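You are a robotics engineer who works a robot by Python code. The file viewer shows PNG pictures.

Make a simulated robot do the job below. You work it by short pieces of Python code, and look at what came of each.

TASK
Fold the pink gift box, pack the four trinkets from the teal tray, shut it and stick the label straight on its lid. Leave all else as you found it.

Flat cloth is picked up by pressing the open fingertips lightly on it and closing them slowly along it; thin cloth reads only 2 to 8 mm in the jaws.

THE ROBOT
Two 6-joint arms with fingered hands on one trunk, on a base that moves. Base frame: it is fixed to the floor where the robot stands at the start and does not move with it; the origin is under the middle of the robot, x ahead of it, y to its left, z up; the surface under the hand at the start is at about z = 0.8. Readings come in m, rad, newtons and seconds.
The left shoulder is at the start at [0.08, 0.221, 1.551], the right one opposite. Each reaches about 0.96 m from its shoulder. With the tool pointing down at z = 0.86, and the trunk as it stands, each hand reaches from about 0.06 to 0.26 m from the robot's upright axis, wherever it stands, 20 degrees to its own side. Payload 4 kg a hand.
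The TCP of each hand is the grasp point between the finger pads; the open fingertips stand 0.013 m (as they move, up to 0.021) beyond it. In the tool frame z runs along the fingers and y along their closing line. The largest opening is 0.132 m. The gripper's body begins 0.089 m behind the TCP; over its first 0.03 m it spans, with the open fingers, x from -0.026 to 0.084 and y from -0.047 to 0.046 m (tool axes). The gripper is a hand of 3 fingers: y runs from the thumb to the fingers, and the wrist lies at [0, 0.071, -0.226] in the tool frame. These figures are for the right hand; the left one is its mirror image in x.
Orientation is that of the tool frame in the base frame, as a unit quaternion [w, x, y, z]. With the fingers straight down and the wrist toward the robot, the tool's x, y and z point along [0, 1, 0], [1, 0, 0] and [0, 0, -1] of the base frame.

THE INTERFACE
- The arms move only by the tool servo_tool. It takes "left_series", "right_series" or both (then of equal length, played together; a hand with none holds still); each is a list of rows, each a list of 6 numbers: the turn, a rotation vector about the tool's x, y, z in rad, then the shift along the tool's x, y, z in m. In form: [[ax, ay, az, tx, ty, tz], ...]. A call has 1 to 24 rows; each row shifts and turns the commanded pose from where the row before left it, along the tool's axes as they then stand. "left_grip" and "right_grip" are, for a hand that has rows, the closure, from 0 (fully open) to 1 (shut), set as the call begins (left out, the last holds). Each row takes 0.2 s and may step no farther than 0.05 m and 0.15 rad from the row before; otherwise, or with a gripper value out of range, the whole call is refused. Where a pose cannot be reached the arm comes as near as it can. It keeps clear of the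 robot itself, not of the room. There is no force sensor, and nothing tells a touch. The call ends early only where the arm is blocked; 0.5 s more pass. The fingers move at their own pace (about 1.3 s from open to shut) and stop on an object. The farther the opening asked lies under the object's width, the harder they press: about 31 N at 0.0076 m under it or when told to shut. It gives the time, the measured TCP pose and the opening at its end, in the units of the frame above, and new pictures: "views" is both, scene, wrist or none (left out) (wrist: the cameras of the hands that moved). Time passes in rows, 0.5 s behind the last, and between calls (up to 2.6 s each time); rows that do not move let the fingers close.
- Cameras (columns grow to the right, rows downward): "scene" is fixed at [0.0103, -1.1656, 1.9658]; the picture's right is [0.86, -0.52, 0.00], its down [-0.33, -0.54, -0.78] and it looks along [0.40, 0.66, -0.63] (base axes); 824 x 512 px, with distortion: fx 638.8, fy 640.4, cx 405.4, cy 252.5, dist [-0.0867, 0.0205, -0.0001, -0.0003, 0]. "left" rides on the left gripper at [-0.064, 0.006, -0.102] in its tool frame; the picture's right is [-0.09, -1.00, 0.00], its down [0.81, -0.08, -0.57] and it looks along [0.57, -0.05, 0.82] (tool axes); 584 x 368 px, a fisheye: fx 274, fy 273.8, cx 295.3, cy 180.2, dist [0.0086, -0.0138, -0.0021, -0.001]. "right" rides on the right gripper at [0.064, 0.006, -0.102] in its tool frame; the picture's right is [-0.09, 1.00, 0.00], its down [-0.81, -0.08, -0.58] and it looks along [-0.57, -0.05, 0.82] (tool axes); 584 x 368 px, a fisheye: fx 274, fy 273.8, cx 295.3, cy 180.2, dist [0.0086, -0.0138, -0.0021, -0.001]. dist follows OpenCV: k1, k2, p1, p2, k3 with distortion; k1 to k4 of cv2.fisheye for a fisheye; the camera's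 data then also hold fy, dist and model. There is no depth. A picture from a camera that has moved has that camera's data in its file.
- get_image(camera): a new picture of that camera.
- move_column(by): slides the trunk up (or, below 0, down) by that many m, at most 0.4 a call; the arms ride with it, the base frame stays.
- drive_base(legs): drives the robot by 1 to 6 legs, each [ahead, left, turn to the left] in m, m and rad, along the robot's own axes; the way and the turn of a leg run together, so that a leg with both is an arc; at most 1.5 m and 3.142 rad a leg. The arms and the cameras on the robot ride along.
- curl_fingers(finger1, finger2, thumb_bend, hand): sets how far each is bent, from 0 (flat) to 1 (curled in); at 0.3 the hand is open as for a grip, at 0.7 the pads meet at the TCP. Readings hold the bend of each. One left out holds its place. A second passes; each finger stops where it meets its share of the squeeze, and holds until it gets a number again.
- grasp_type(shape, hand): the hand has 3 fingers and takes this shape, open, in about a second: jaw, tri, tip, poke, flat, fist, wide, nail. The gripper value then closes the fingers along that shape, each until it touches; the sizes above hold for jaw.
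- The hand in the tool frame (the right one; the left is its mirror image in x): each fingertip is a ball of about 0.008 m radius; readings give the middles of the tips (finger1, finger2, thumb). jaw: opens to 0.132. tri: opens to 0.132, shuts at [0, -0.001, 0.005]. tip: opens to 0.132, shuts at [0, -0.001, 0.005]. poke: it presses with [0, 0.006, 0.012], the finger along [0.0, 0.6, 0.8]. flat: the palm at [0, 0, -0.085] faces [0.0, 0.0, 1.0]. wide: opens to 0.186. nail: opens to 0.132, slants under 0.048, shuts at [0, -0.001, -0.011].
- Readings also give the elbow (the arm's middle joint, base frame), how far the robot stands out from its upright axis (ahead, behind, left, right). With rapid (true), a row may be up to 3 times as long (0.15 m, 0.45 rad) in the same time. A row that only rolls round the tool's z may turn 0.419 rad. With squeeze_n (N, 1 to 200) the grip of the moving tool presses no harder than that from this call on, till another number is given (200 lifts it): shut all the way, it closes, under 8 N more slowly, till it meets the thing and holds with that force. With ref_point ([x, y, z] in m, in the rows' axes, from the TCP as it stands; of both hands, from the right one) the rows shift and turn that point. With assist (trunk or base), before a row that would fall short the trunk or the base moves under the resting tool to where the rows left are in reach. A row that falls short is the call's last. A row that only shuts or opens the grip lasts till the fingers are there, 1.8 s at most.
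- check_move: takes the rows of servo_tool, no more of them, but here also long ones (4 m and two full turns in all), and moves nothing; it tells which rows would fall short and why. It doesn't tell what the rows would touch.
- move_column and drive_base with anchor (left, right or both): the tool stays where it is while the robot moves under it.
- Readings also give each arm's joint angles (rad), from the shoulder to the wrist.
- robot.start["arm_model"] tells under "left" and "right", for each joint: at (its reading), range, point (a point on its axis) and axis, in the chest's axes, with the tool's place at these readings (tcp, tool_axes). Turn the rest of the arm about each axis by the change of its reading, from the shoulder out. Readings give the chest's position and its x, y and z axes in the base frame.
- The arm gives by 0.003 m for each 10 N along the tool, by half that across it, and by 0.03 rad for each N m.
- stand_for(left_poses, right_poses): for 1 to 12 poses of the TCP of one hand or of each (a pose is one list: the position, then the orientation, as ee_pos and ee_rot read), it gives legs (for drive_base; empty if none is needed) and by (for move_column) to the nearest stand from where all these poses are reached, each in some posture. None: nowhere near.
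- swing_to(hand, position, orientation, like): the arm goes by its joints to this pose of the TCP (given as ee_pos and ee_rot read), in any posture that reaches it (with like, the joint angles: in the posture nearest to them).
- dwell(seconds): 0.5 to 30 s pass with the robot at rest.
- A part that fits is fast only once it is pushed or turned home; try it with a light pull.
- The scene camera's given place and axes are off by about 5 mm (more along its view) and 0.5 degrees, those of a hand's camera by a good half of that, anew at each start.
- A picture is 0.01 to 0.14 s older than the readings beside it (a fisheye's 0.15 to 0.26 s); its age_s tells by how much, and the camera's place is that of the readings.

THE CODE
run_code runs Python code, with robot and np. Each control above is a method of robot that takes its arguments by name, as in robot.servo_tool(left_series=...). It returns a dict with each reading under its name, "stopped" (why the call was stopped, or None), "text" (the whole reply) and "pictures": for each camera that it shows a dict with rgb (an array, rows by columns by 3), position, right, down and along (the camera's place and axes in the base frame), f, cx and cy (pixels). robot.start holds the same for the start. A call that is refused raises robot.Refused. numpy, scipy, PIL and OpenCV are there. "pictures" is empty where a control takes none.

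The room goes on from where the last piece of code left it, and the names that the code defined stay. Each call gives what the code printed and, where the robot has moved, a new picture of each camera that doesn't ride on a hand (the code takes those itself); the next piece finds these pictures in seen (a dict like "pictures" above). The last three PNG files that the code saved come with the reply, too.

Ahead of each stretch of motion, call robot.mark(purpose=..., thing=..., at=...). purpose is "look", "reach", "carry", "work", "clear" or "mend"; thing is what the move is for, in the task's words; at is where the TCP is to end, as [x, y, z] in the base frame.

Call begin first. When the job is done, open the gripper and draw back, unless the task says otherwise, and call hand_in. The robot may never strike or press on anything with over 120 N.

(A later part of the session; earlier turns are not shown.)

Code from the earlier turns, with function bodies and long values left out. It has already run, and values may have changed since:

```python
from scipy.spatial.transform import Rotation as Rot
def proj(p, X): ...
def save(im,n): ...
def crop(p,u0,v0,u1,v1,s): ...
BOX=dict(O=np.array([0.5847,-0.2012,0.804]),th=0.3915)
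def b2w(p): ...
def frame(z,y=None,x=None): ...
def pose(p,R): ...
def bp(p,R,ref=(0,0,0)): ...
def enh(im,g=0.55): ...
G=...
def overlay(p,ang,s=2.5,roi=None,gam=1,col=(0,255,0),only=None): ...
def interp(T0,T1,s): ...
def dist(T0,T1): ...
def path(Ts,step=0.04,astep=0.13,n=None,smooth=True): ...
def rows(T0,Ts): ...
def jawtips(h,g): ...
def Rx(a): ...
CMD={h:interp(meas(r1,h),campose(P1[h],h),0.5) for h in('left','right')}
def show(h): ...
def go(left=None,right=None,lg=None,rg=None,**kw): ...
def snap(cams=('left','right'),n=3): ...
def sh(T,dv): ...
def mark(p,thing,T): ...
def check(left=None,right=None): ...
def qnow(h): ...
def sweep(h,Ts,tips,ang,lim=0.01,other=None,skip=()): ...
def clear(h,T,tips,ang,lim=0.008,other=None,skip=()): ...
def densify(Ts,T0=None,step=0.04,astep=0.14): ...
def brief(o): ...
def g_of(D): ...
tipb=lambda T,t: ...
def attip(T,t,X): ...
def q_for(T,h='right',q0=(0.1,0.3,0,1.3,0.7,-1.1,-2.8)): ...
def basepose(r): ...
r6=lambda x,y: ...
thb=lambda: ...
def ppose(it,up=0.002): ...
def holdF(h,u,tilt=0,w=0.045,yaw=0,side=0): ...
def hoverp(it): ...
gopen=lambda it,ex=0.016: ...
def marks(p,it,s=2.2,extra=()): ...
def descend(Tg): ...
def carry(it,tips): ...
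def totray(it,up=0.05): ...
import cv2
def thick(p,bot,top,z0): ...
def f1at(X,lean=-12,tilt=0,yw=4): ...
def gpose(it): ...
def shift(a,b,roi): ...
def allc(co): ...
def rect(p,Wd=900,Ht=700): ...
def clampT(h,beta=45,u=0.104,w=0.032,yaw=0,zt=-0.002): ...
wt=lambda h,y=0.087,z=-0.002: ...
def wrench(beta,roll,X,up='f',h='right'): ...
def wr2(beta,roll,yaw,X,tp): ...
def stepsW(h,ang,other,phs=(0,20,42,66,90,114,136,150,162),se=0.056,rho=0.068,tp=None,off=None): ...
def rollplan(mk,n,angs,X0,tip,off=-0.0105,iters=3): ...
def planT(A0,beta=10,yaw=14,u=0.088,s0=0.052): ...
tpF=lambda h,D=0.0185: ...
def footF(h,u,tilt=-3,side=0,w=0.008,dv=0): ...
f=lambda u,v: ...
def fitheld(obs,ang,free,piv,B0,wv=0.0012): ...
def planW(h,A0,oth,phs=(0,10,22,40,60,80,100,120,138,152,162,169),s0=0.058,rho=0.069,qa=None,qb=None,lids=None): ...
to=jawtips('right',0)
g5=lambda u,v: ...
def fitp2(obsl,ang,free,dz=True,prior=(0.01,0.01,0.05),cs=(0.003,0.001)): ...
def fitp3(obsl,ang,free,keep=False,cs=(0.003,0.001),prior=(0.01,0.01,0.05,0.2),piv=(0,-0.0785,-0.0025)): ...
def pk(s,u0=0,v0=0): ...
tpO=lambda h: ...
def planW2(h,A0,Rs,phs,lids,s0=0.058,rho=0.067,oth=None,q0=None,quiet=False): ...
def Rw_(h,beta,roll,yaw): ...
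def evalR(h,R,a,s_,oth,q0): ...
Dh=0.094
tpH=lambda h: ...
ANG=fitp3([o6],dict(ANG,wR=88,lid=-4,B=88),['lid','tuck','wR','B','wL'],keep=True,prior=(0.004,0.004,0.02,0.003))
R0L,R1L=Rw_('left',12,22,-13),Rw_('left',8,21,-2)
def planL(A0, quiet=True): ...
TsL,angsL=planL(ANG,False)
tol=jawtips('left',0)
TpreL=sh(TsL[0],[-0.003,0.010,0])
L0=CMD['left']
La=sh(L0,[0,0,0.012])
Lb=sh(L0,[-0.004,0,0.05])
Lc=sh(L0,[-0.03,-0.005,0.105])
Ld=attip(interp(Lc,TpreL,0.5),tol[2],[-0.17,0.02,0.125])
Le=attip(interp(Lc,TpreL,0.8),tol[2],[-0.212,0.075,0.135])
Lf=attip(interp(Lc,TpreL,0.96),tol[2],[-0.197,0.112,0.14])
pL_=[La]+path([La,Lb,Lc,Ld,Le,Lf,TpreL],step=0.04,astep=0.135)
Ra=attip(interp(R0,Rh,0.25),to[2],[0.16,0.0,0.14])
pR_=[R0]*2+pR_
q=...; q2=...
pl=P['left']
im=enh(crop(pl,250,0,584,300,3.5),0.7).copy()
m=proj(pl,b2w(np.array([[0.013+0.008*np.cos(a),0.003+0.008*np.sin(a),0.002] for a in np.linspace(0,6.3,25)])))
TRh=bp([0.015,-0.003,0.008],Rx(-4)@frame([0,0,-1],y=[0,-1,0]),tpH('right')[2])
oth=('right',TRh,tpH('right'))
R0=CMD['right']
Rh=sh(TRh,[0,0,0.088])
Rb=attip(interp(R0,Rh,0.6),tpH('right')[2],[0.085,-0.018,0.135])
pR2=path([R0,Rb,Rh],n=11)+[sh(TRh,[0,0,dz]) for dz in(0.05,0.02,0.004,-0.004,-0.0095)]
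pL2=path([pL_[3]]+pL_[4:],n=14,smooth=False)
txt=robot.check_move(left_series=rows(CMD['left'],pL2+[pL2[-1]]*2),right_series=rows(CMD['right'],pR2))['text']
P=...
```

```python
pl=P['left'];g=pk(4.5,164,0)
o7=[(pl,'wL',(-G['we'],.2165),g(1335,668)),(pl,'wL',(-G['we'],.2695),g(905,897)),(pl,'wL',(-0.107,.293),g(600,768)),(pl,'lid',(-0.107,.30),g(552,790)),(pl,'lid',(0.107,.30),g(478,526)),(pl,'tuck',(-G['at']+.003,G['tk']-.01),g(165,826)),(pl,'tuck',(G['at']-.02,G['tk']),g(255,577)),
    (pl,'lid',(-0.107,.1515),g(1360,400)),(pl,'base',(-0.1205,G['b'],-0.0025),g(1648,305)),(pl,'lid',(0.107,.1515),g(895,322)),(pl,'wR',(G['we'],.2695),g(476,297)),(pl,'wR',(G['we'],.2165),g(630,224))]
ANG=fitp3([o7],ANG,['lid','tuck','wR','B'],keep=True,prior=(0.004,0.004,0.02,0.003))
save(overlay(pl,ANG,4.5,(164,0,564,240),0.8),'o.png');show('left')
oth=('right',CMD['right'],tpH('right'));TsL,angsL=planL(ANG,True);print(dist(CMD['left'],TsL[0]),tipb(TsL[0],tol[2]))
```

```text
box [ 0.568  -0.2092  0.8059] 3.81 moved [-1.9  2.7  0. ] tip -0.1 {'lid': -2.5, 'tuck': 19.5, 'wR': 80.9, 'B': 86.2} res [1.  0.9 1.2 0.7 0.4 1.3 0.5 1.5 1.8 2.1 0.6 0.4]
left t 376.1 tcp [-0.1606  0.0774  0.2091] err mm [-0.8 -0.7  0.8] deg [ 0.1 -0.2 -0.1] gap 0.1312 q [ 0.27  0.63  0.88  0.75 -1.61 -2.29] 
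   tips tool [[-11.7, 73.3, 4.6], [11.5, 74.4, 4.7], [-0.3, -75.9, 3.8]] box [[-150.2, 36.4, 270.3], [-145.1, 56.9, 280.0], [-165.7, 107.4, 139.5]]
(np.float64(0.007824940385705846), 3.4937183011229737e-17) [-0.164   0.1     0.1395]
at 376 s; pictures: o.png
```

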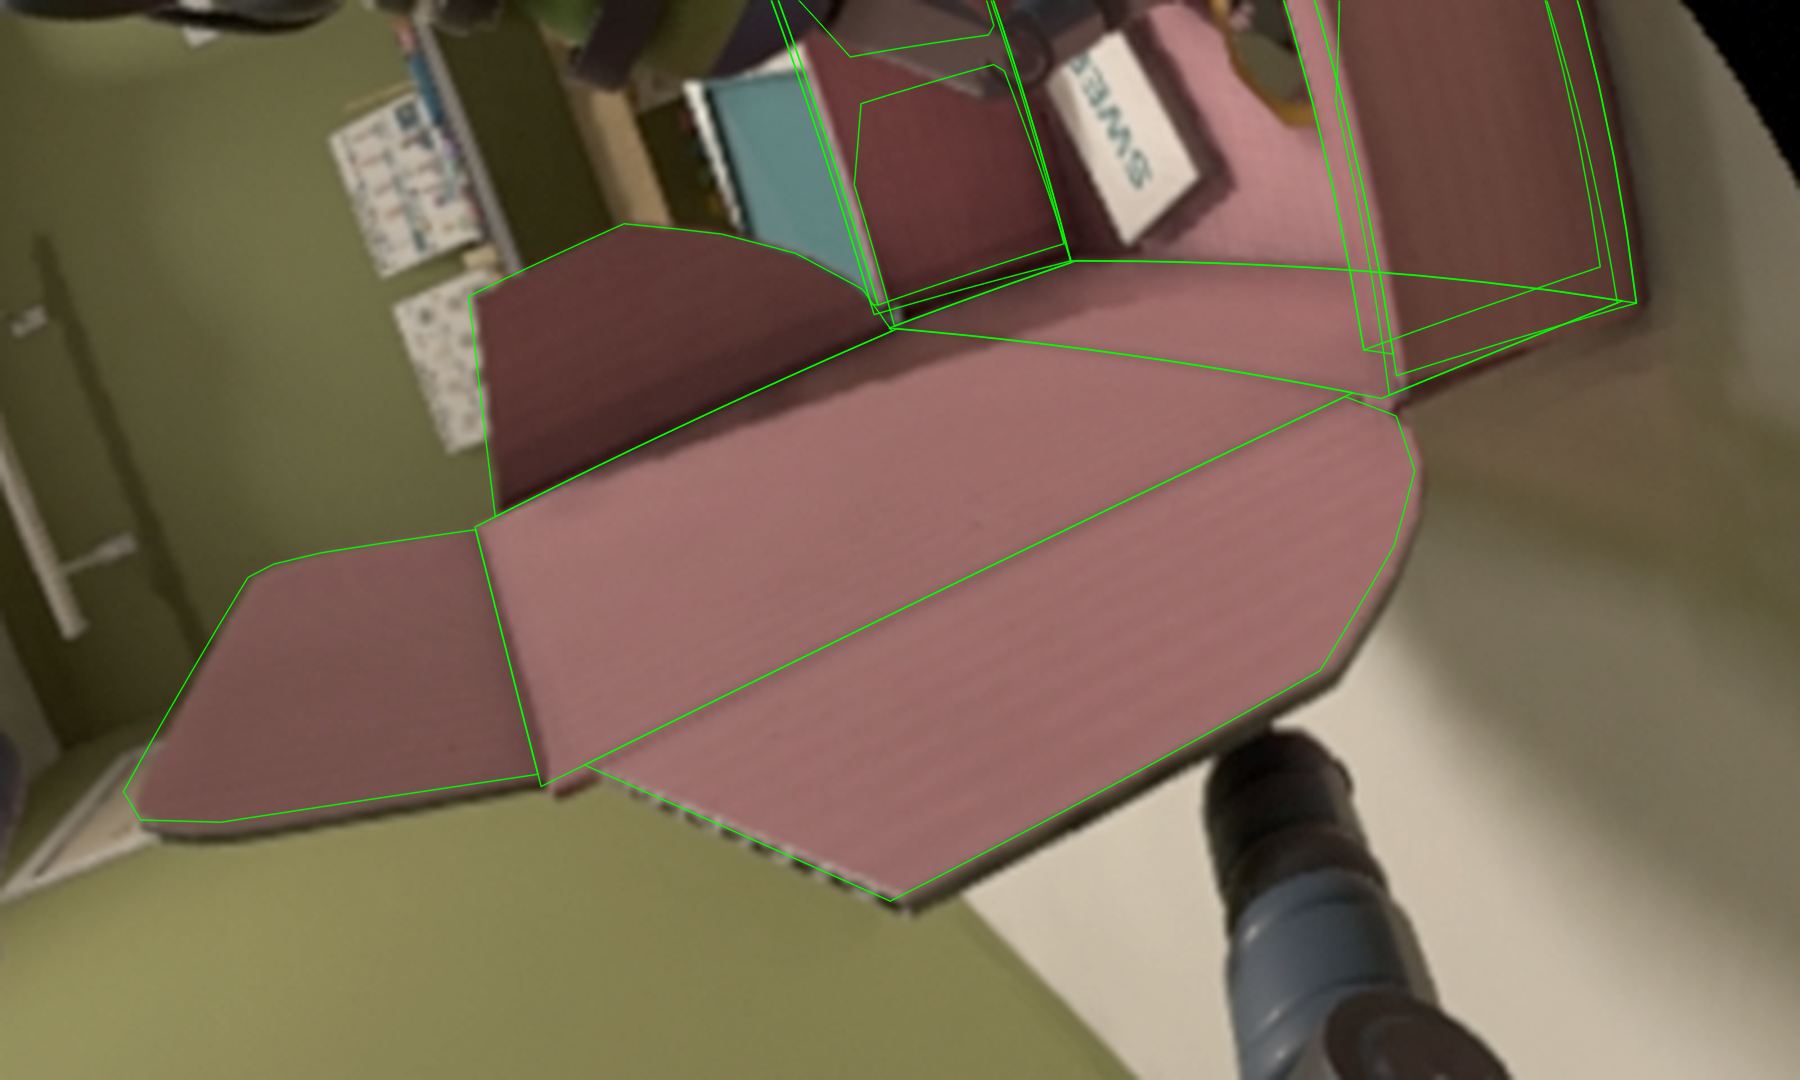

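```python
TsL=[sh(T,[0,0,-0.001]) for T in TsL]
mark('work','left wing of the lid: fold it',TsL[-1])
r=go(left=TsL[:9],right=[sh(CMD['right'],[0,0,-0.003])])
P=snap(('scene','right','left'),2);pl=P['left'];save(overlay(pl,angsL[8],3.4,(24,0,564,330),0.8),'o.png')
```

```text
left t 378.5 tcp [-0.1212 -0.0006  0.2091] err mm [-1.1 -1.7  3.1] deg [0.5 0.  0. ] gap 0.1316 q [ 0.26  0.32  1.36  0.78 -1.7  -2.12] 
   tips tool [[-11.7, 73.3, 4.6], [11.5, 74.4, 4.7], [-0.3, -75.9, 3.8]] box [[-109.6, -40.9, 270.5], [-105.7, -20.2, 280.3], [-126.8, 29.0, 139.3]]
right t 378.5 tcp [ 0.0134 -0.0526  0.0133] err mm [-3.3  0.2 10.5] deg [ 2.  -0.  -0.1] gap 0.0789 q [-0.58  0.1   1.44 -0.45 -1.04 -2.36] 
   tips tool [[12.0, 46.4, 5.3], [-12.1, 47.2, 4.9], [0.7, -48.2, 4.8]] box [[25.2, -99.2, 9.6], [1.1, -99.9, 10.1], [14.3, -4.6, 6.8]]
at 379 s; pictures: scene, o.png
```

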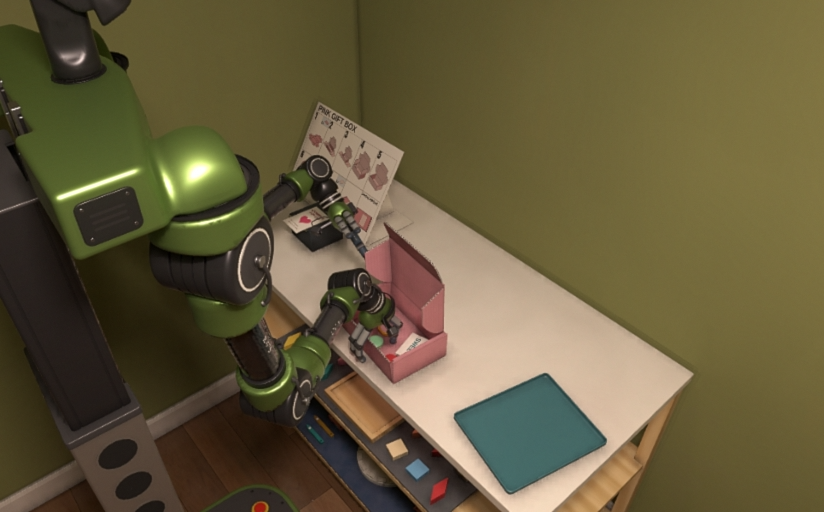

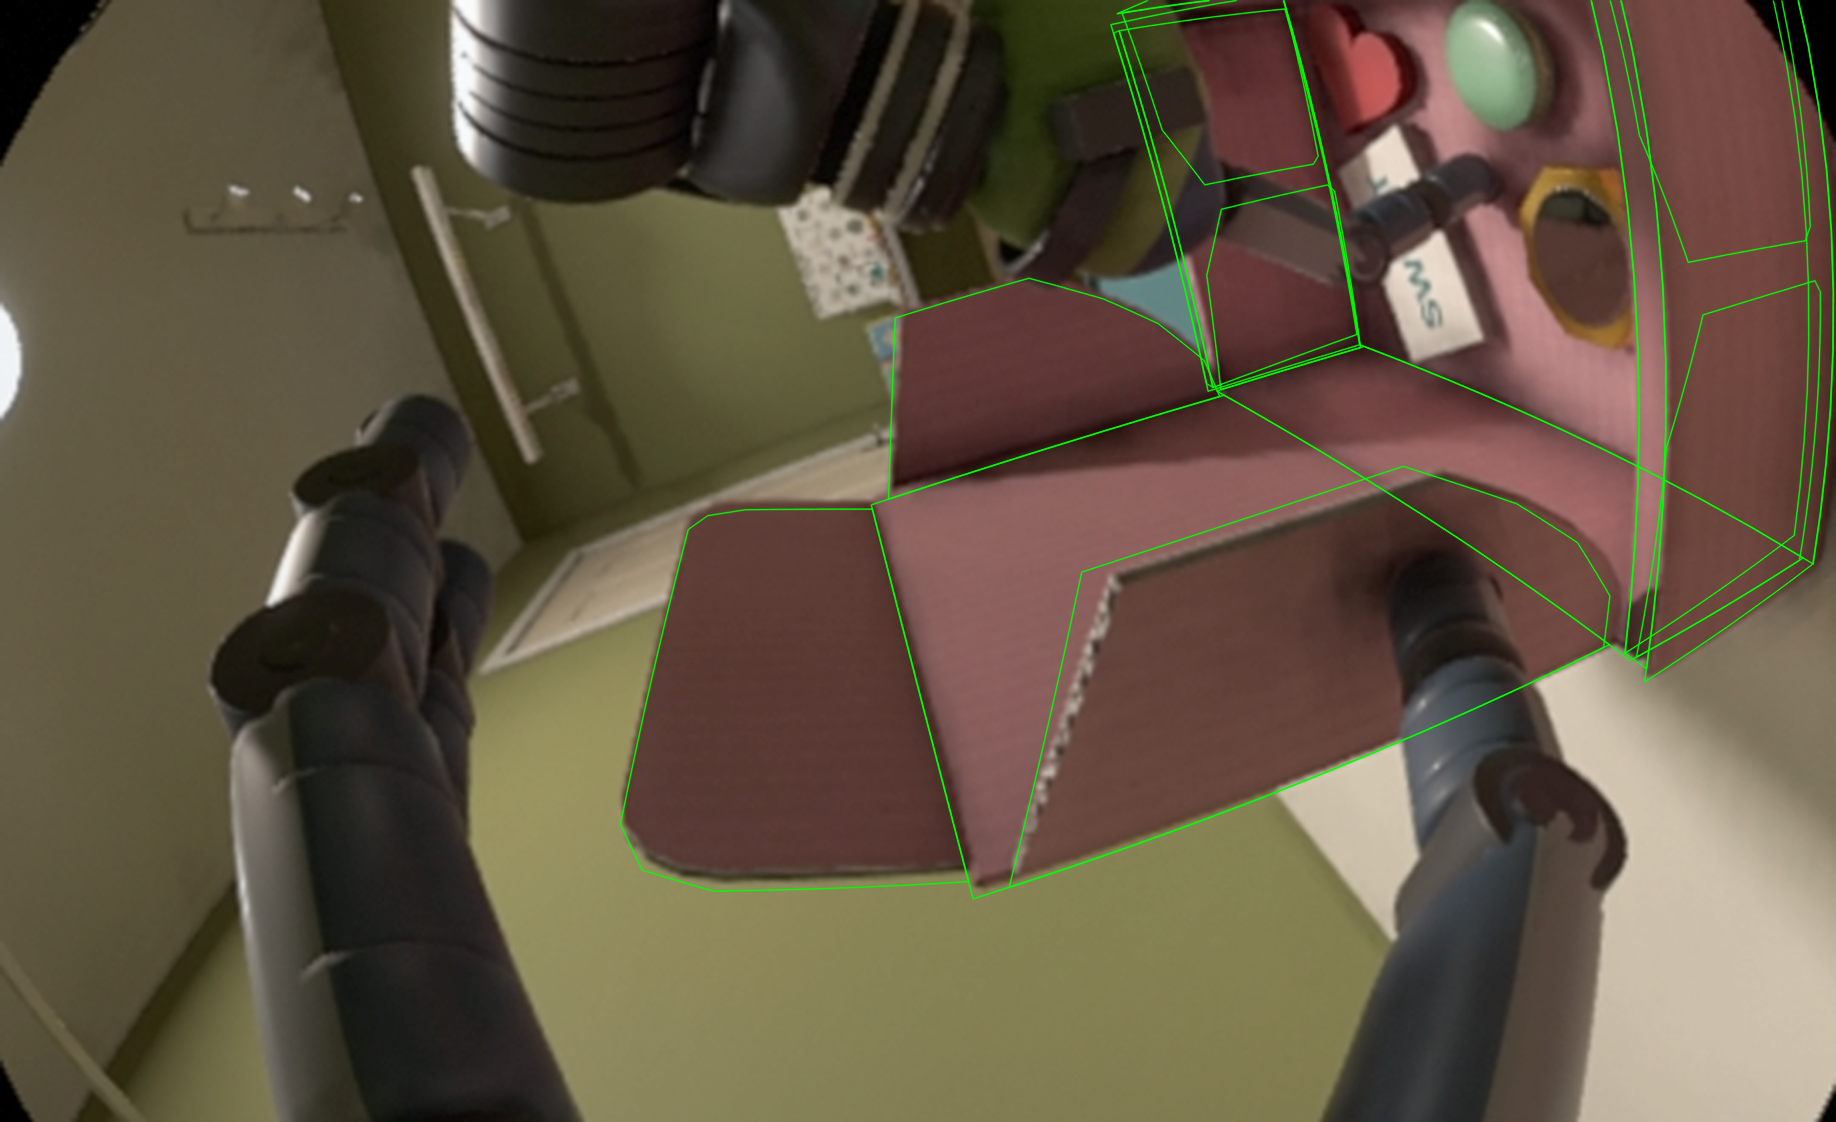

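```python
r=go(left=TsL[9:]+[sh(TsL[-1],[0.001,0.002,0])]*6)
P=snap(('scene','right','left'),2);pl=P['left'];save(overlay(pl,dict(angsL[-1],wL=160),3.4,(24,0,564,330),0.8),'o.png');show('right')
```

```text
left t 381.6 tcp [-0.0669  0.0507  0.211 ] err mm [ 1.4 -0.6  2.1] deg [-0.1 -0.3 -0.2] gap 0.1317 q [ 0.15  0.36  1.29  0.8  -1.54 -1.95] 
   tips tool [[-11.7, 73.3, 4.6], [11.5, 74.4, 4.7], [-0.3, -75.9, 3.8]] box [[-54.0, 13.5, 274.1], [-52.9, 34.7, 283.4], [-72.2, 77.7, 140.2]]
right t 381.6 tcp [ 0.0136 -0.048   0.0117] err mm [-3.1  4.8  8.9] deg [ 2.2  0.1 -0. ] gap 0.0784 q [-0.58  0.11  1.44 -0.45 -1.03 -2.36] 
   tips tool [[12.0, 46.4, 5.3], [-12.1, 47.2, 4.9], [0.3, -49.7, 4.3]] box [[25.5, -94.5, 7.8], [1.4, -95.3, 8.3], [14.1, 1.6, 5.9]]
at 382 s; pictures: scene, o.png
```

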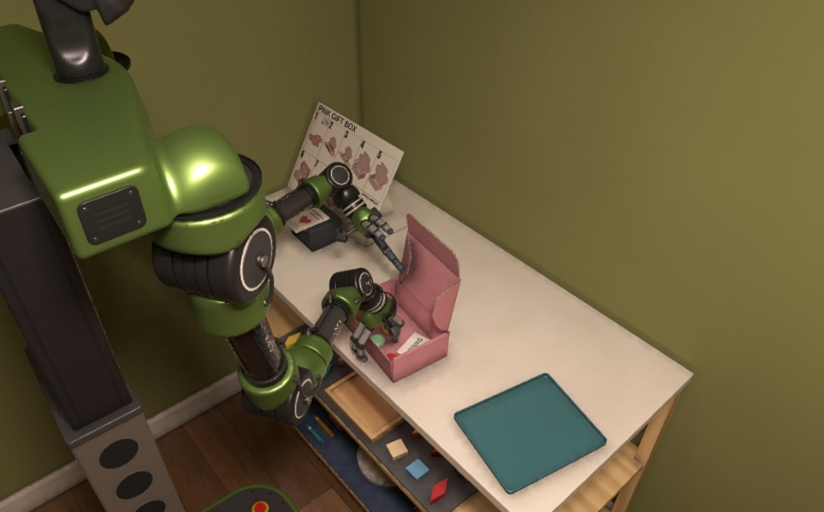

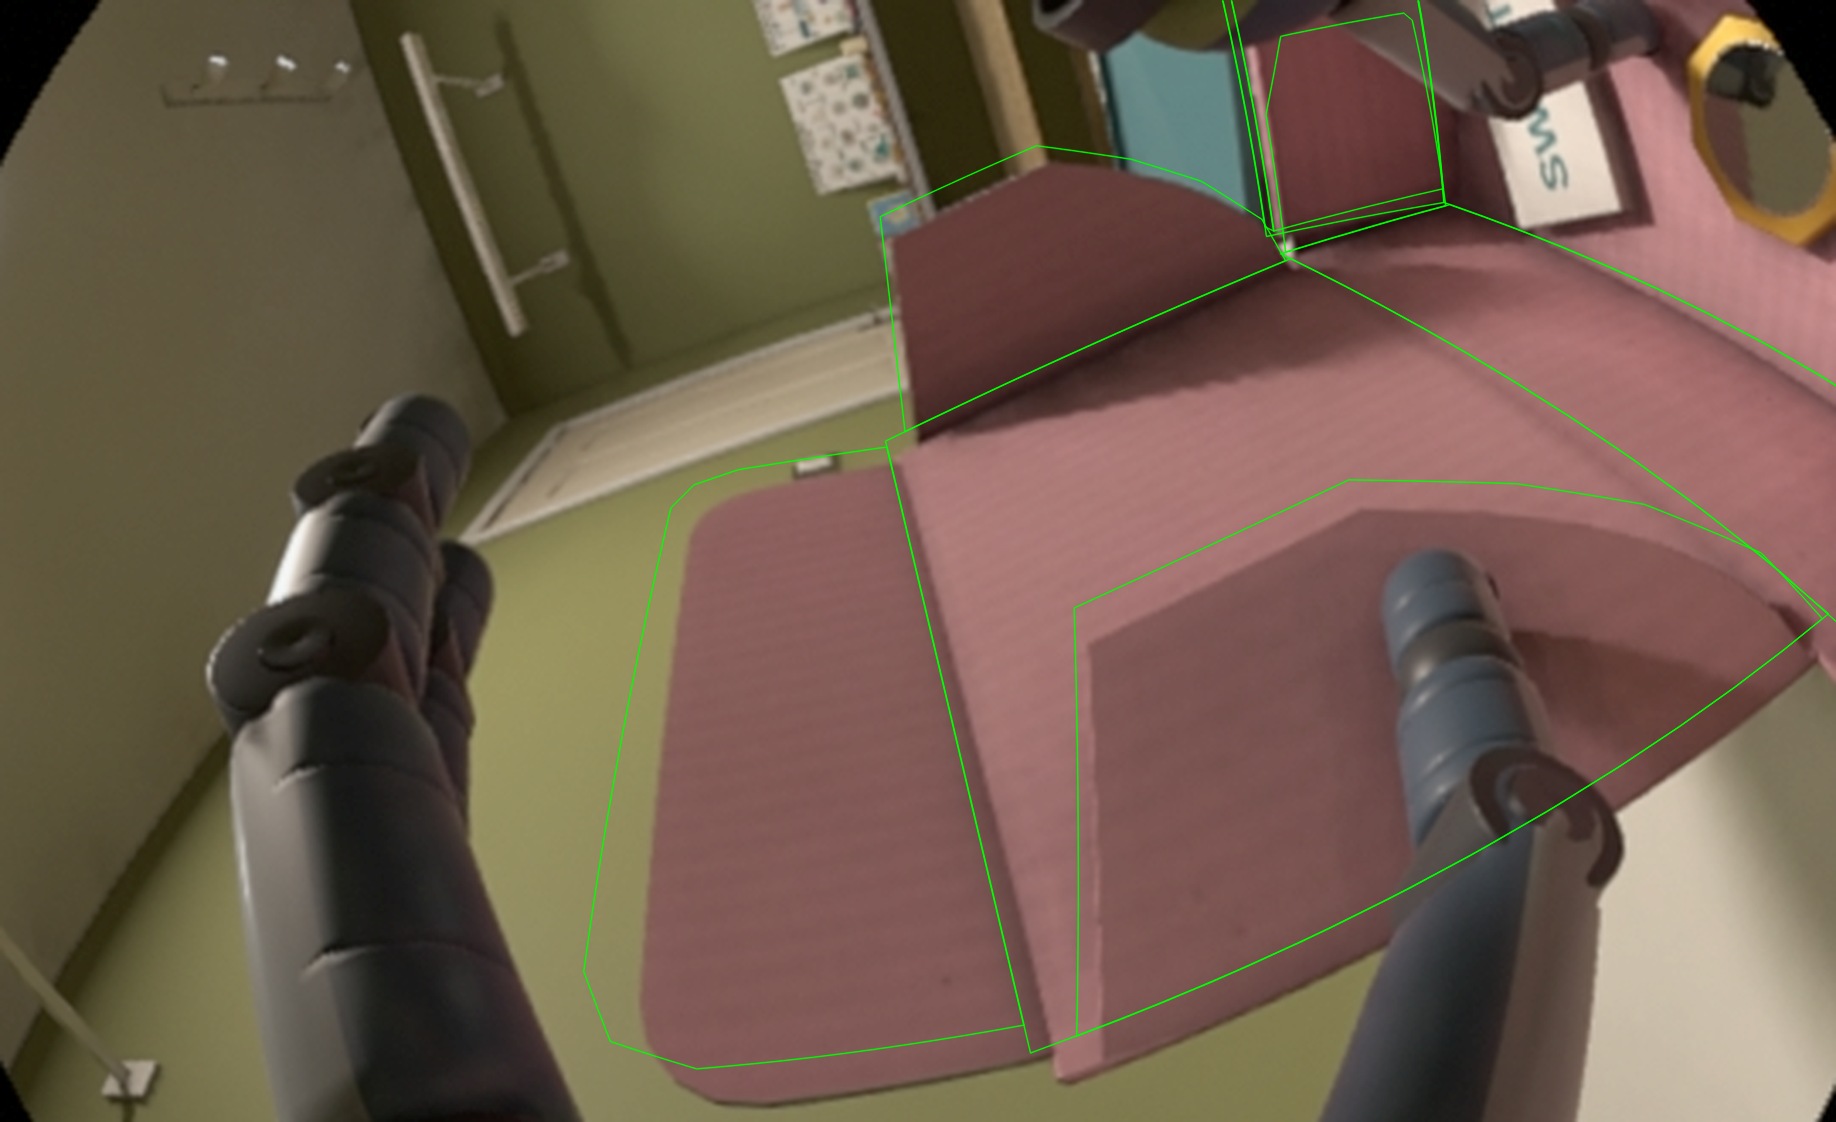

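```python
Tx=sh(TsL[-1],[0.001,0.006,0])
Ts=[Tx]*11+[TsL[-1],TsL[-2],TsL[-3],TsL[-4],TsL[-5],interp(TsL[-5],TsL[-6],0.6),interp(TsL[-6],TsL[-7],0.1),interp(TsL[-6],TsL[-7],0.7),sh(TsL[-7],[-0.012,-0.002,0.002])]
r=go(left=Ts)
P=snap(('scene','right','left'),2);pl=P['left'];save(overlay(pl,dict(ANG,wL=85),3.4,(24,0,564,330),0.8),'o.png');show('right')
```

```text
left t 386.2 tcp [-0.1318 -0.0015  0.21  ] err mm [ 0.3 -0.6  2. ] deg [ 0.3 -0.5 -0.1] gap 0.1319 q [ 0.28  0.32  1.35  0.78 -1.71 -2.13] 
   tips tool [[-11.7, 73.3, 4.6], [11.5, 74.4, 4.7], [-0.3, -75.9, 3.8]] box [[-120.8, -41.7, 271.6], [-117.0, -20.9, 281.4], [-136.7, 27.9, 140.1]]
right t 386.2 tcp [ 0.0123 -0.0502  0.0126] err mm [-4.5  2.6  9.8] deg [1.9 0.2 0.1] gap 0.0762 q [-0.58  0.1   1.44 -0.44 -1.03 -2.36] 
   tips tool [[12.0, 46.4, 5.3], [-12.1, 47.2, 4.9], [0.1, -47.2, 4.0]] box [[24.3, -96.7, 9.0], [0.2, -97.5, 9.5], [12.4, -3.2, 6.9]]
at 386 s; pictures: scene, o.png
```

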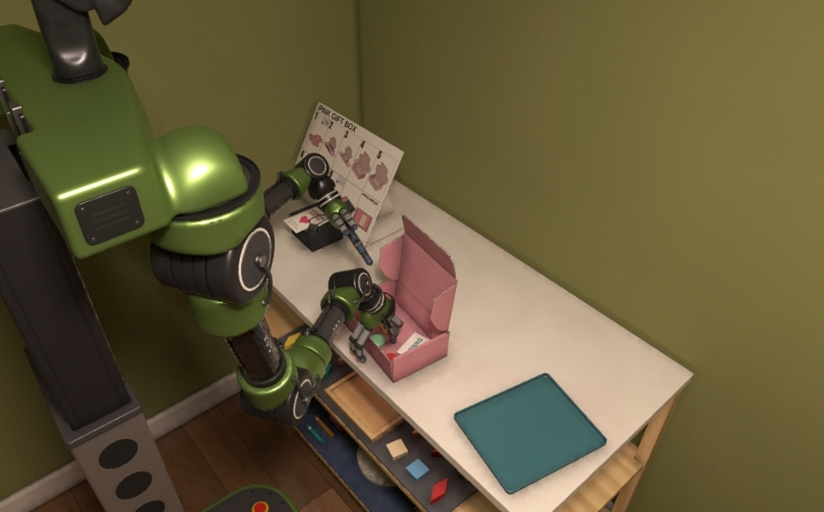

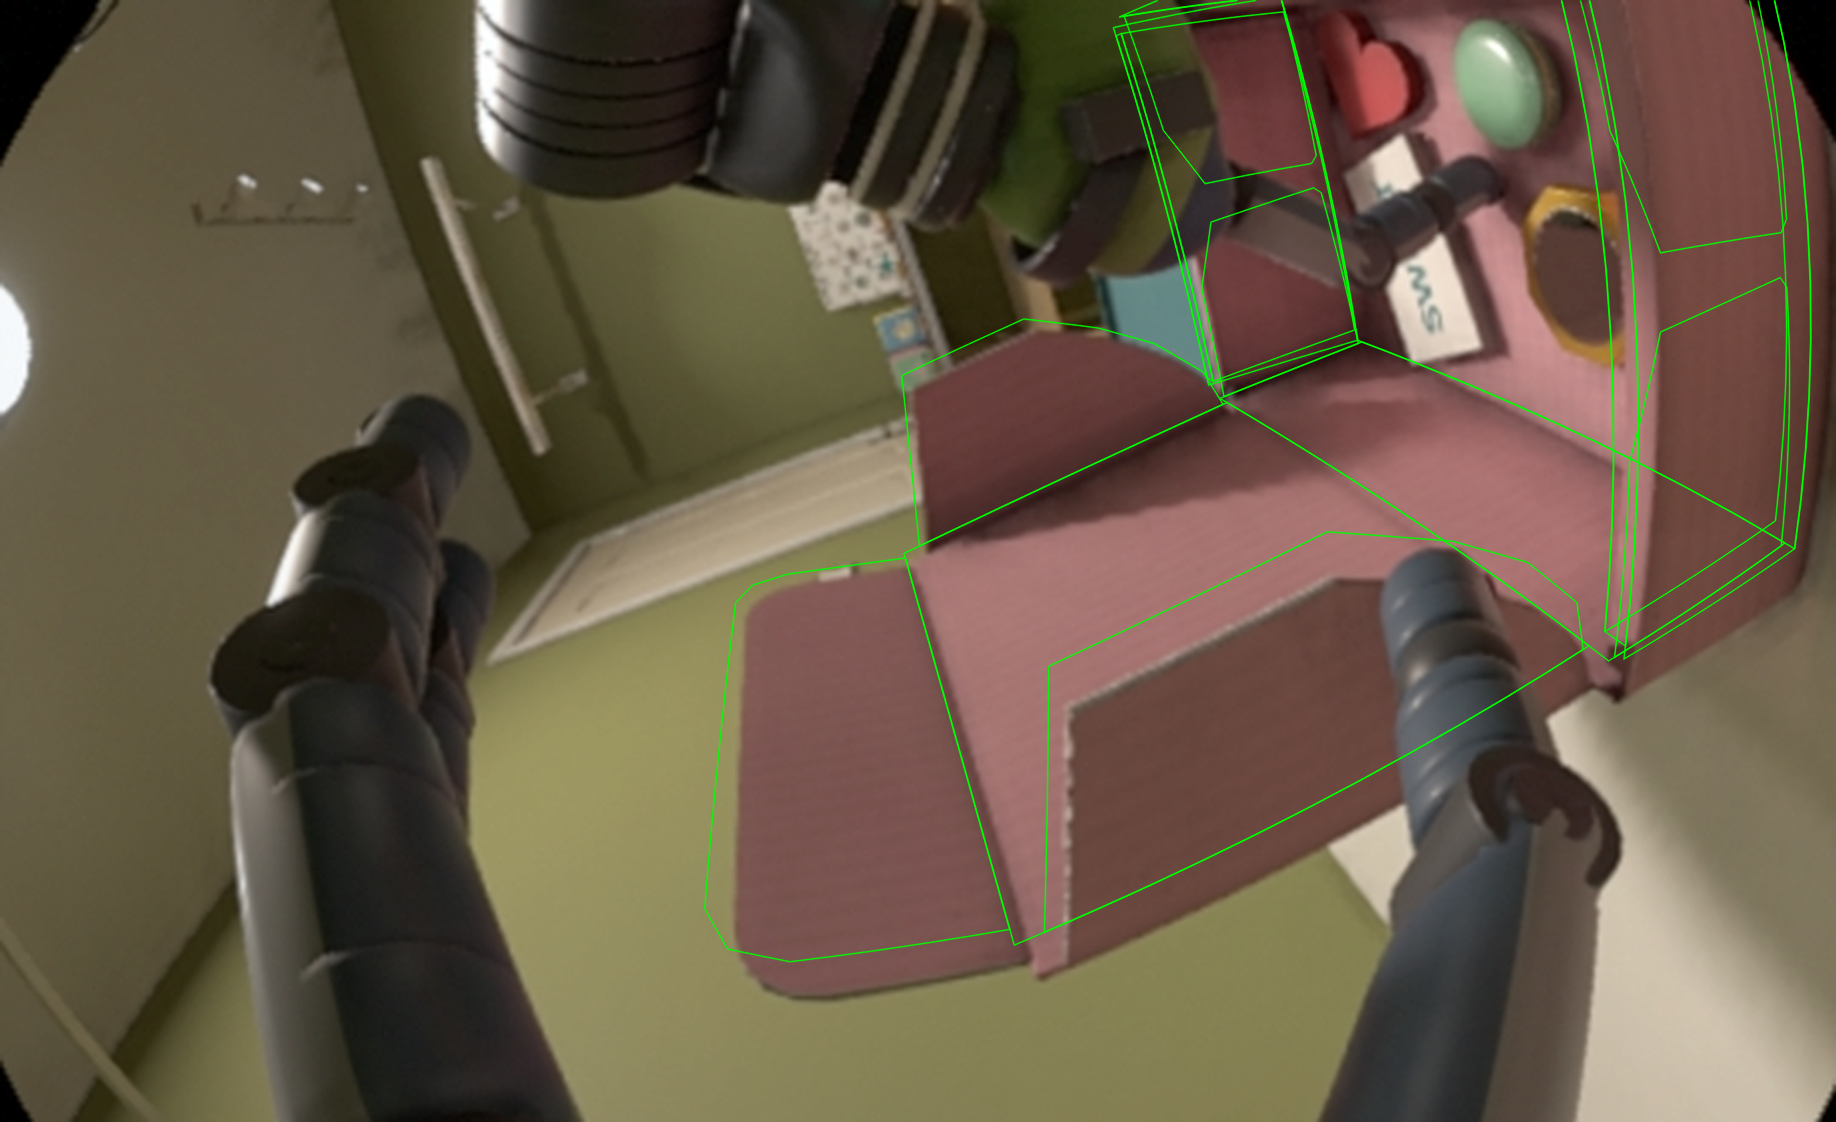

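```python
import inspect
print(BOX, ANG)
print(G)
P=snap(['scene','left','right'],4)
save(enh(P['left']['rgb']) if False else cv2.resize(P['left']['rgb'].astype(np.uint8),None,fx=3,fy=3,interpolation=cv2.INTER_CUBIC),'a.png')
save(cv2.resize(P['right']['rgb'].astype(np.uint8),None,fx=3,fy=3,interpolation=cv2.INTER_CUBIC),'b.png')
save(cv2.resize(P['scene']['rgb'].astype(np.uint8),None,fx=2.3,fy=2.3,interpolation=cv2.INTER_CUBIC),'c.png')
```

```text
{'O': array([ 0.568 , -0.2092,  0.8059]), 'th': np.float64(0.06654048888013218)} {'B': np.float64(86.19455582429278), 'F': 87.5, 'eFL': 90, 'eBL': 90, 'oL': 88, 'sL': 90, 'iL': 91, 'eBR': 90, 'eFR': 90, 'oR': 88, 'sR': 90, 'iR': 91, 'tuck': np.float64(19.47061146643282), 'lid': np.float64(-2.511357198358664), 'wR': np.float64(80.91930425718034), 'wL': 0}
{'a': 0.118, 'ae': np.float64(0.11429981894311467), 'b': np.float64(0.07731037014263163), 'H': np.float64(0.0741524009520071), 's1': 0.1935, 's2': 0.2005, 'ie': np.float64(0.2722294093168709), 'ee': np.float64(0.1868196916367613), 'al': 0.107, 'lid': 0.3, 'tk': np.float64(0.36797914174363094), 'we': np.float64(0.1723971129687515), 'at': np.float64(0.10217191140213393)}
at 386 s; pictures: a.png, b.png, c.png
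```

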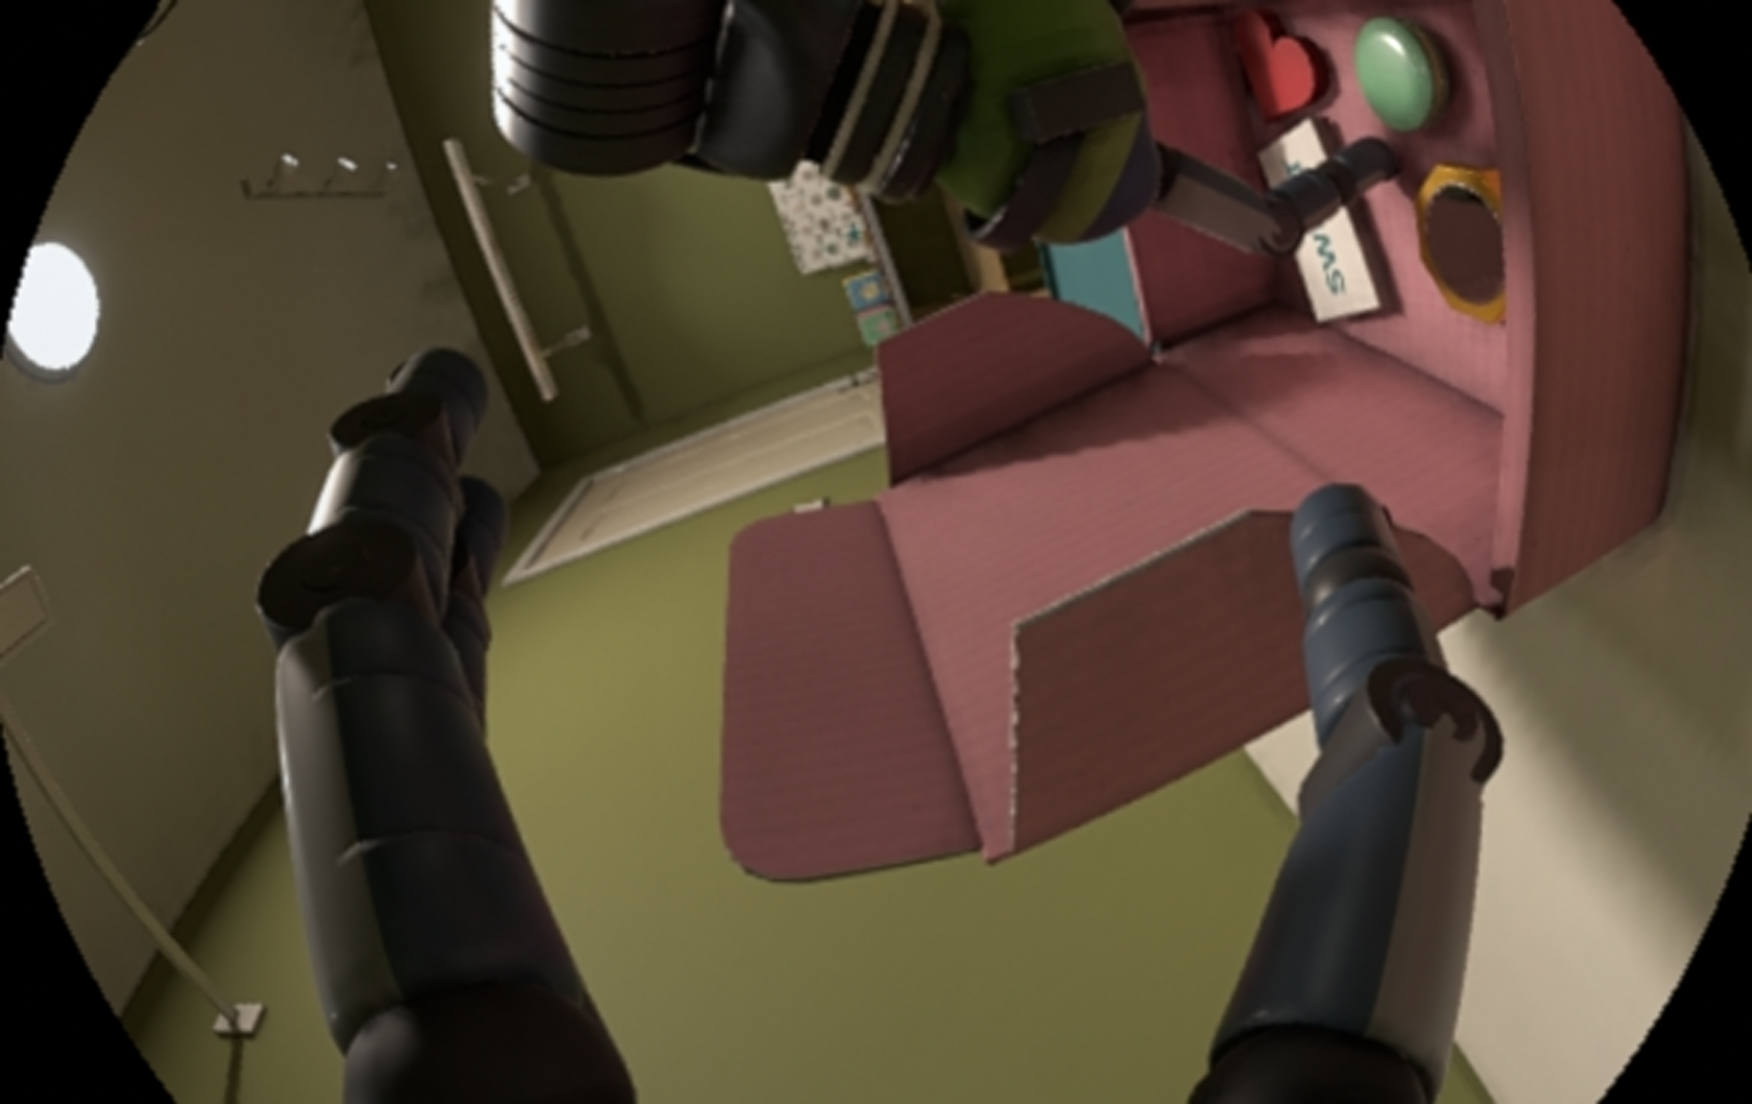

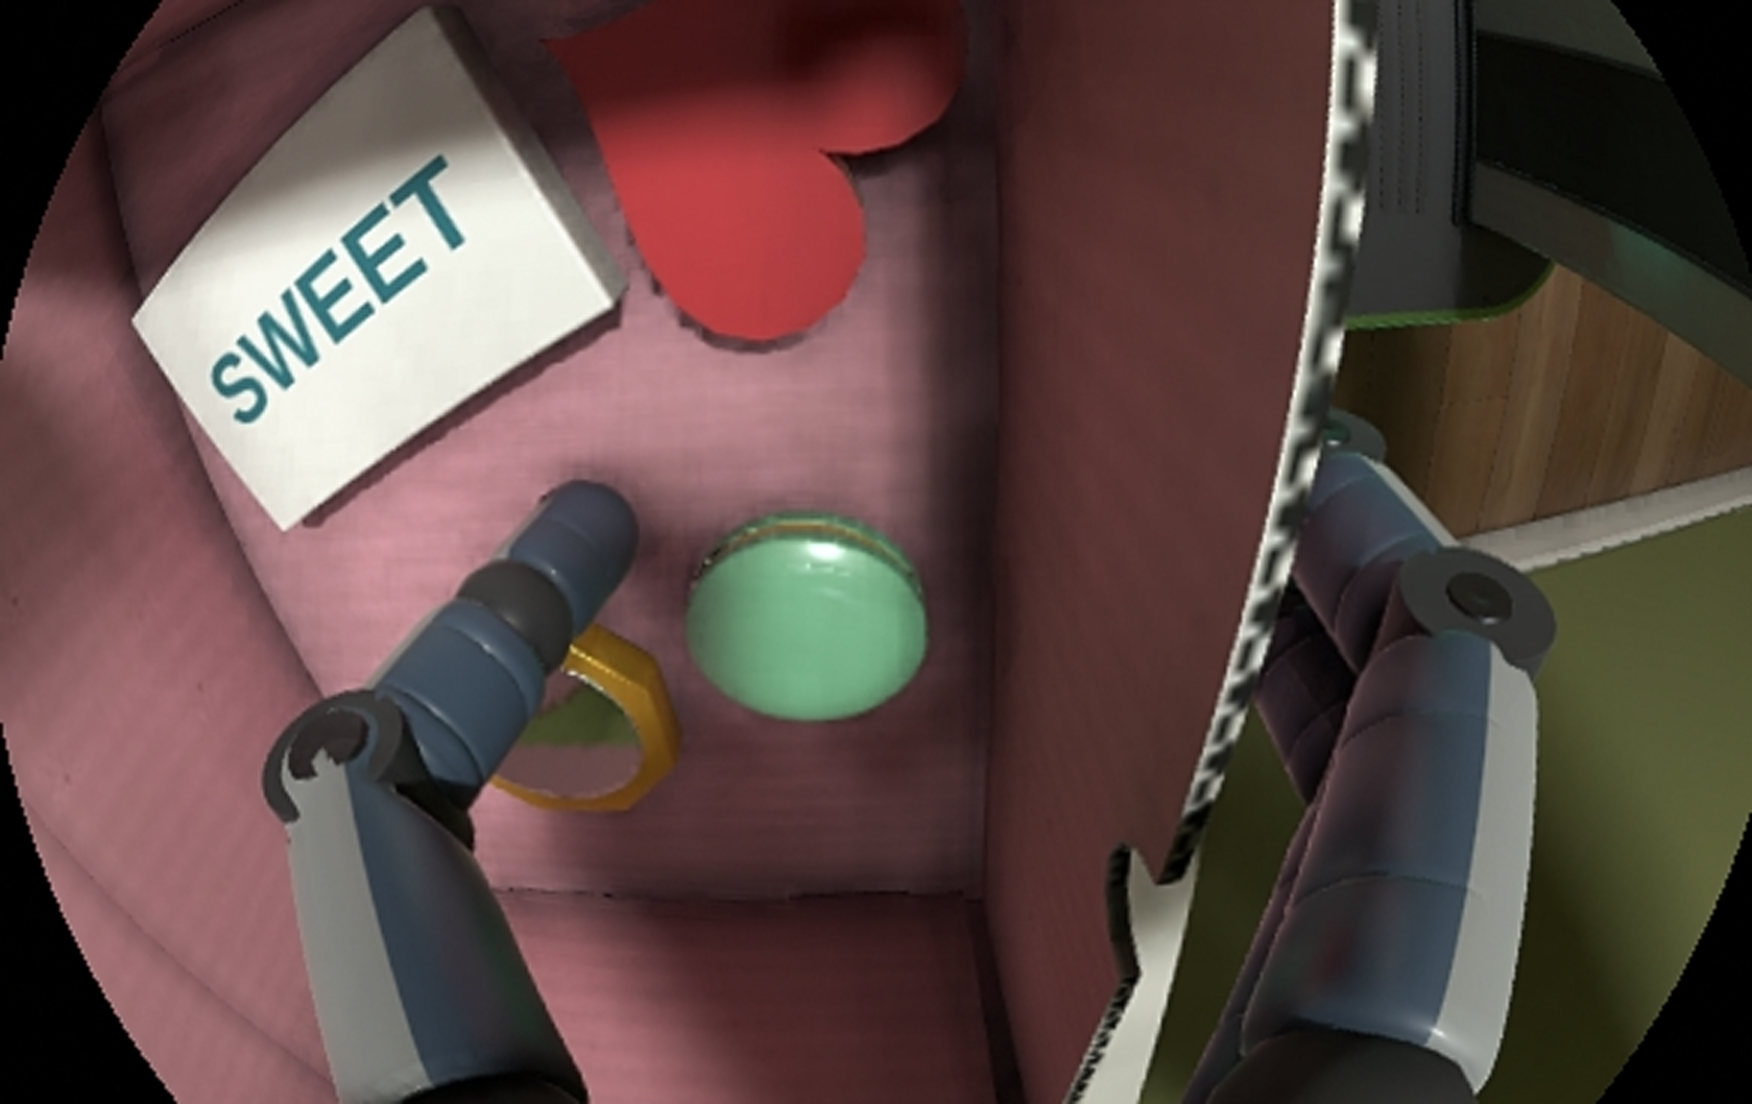

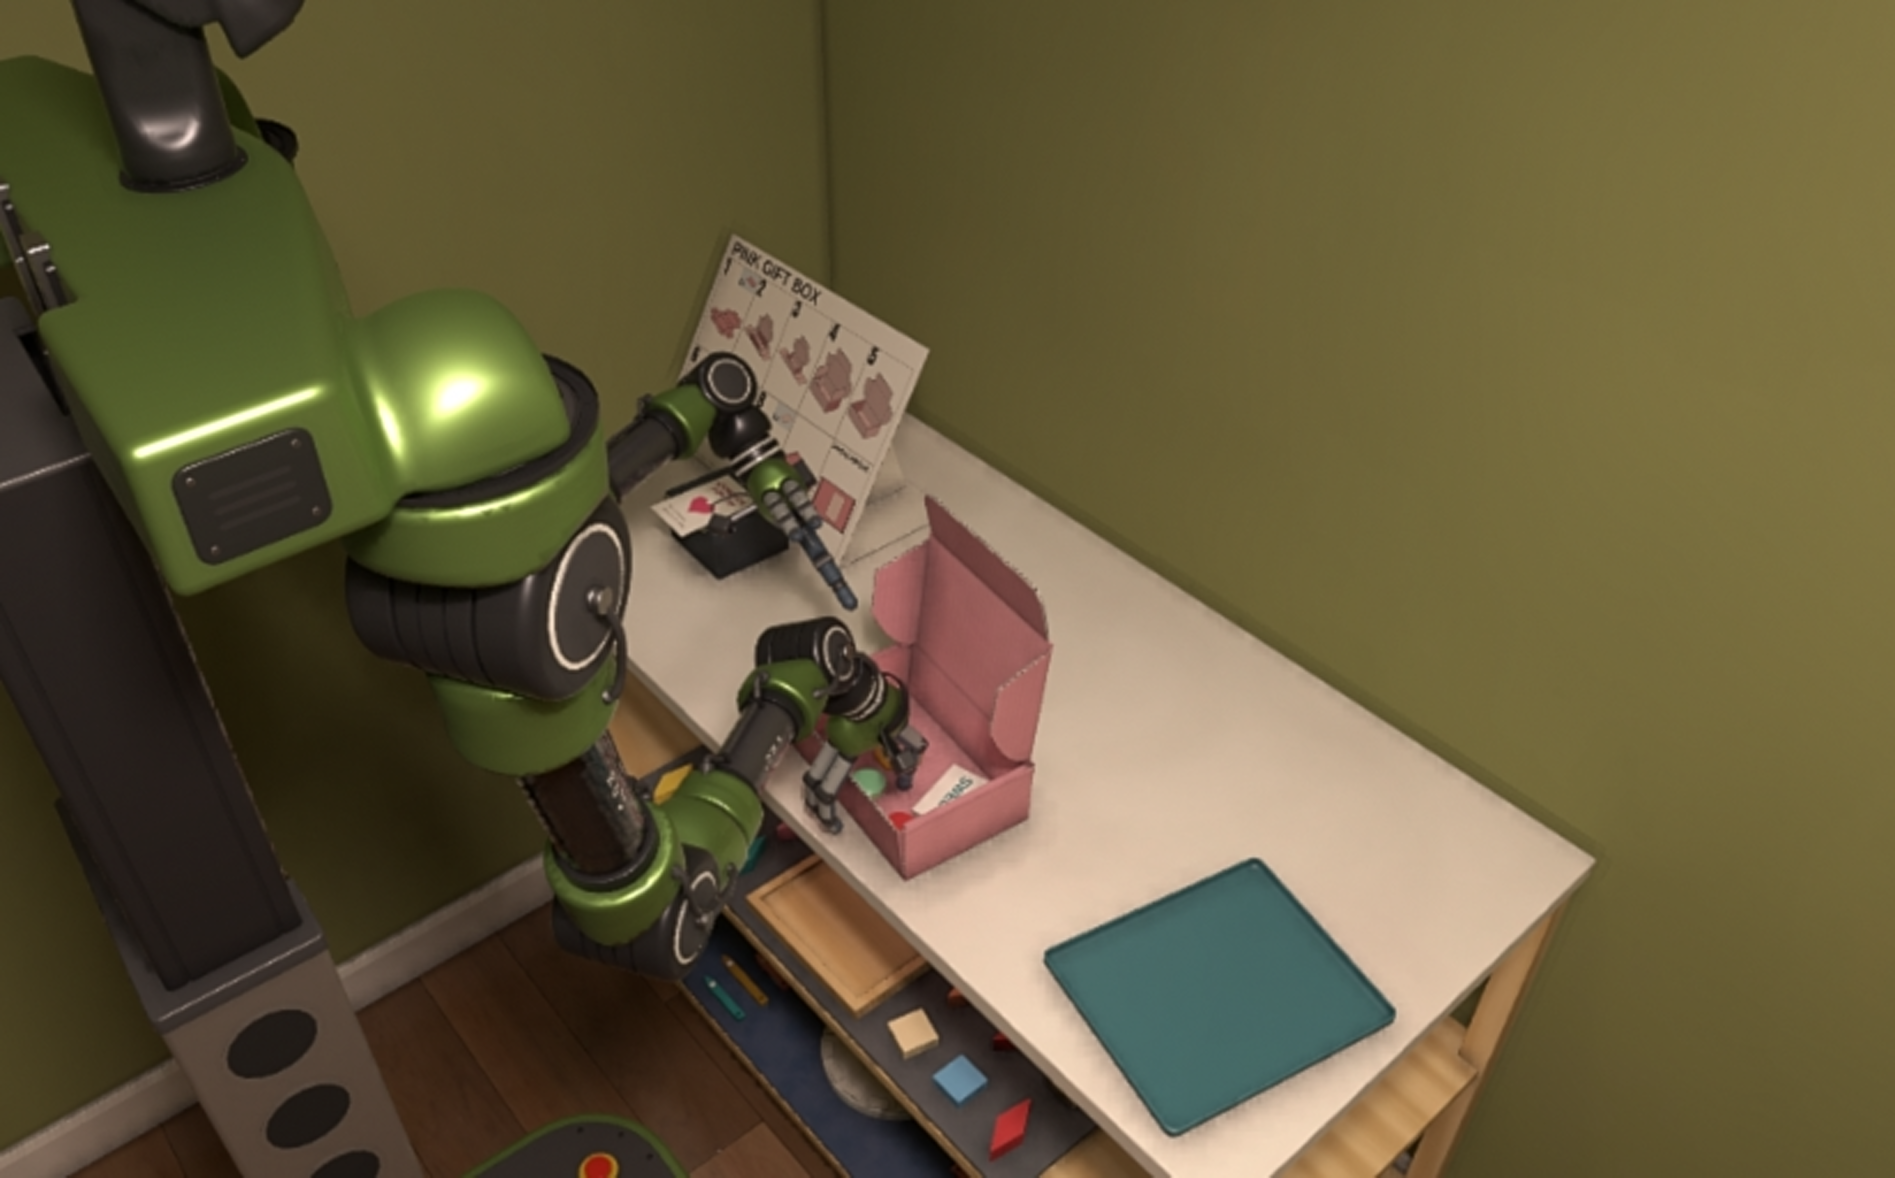

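```python
g=pk(3.4,24,0);pl=P['left'];pr=P['right'];ps=P['scene'];we=G['we'];at=G['at'];tk=G['tk'];b=G['b']
ANG['wL']=85
obl=[(pl,'wL',(-we,.2165),g(1335,579)),(pl,'wL',(-we,.2695),g(1070,708)),(pl,'wL',(-.107,.293),g(1065,965)),(pl,'lid',(-.107,.30),g(1038,975)),(pl,'lid',(.107,.30),g(912,568)),(pl,'wR',(we,.2695),g(914,392)),(pl,'wR',(we,.2165),g(1038,332)),(pl,'lid',(.107,.1515),g(1232,410)),(pl,'wL',(-.107,.1535),g(1592,688)),(pl,'tuck',(-at+.003,tk-.01),g(770,988)),(pl,'base',(-.1205,b,-.0025),g(1802,580))]
g3=pk(3)
obr=[(pr,'base',(-.1135,-b+.001,0.0),g3(983,898))]
a=fitp3([obl],dict(ANG),['wL','wR','lid','tuck','B'],keep=True,prior=(0.004,0.004,0.02,0.003))
ANG.update(a)
save(overlay(pl,ANG,3,gam=1),'a.png');save(overlay(pr,ANG,3),'b.png');save(overlay(ps,ANG,8,roi=(330,200,480,400)),'c.png')
```

```text
box [ 0.5729 -0.2051  0.8059] 2.25 moved [-3.9  5.1  0. ] tip -0.1 {'wL': 89.4, 'wR': 89.4, 'lid': -0.8, 'tuck': 20.4, 'B': 84.4} res [0.1 0.3 0.2 0.9 1.1 0.5 0.4 1.1 1.1 0.6 1.8]
at 386 s; pictures: a.png, b.png, c.png
```

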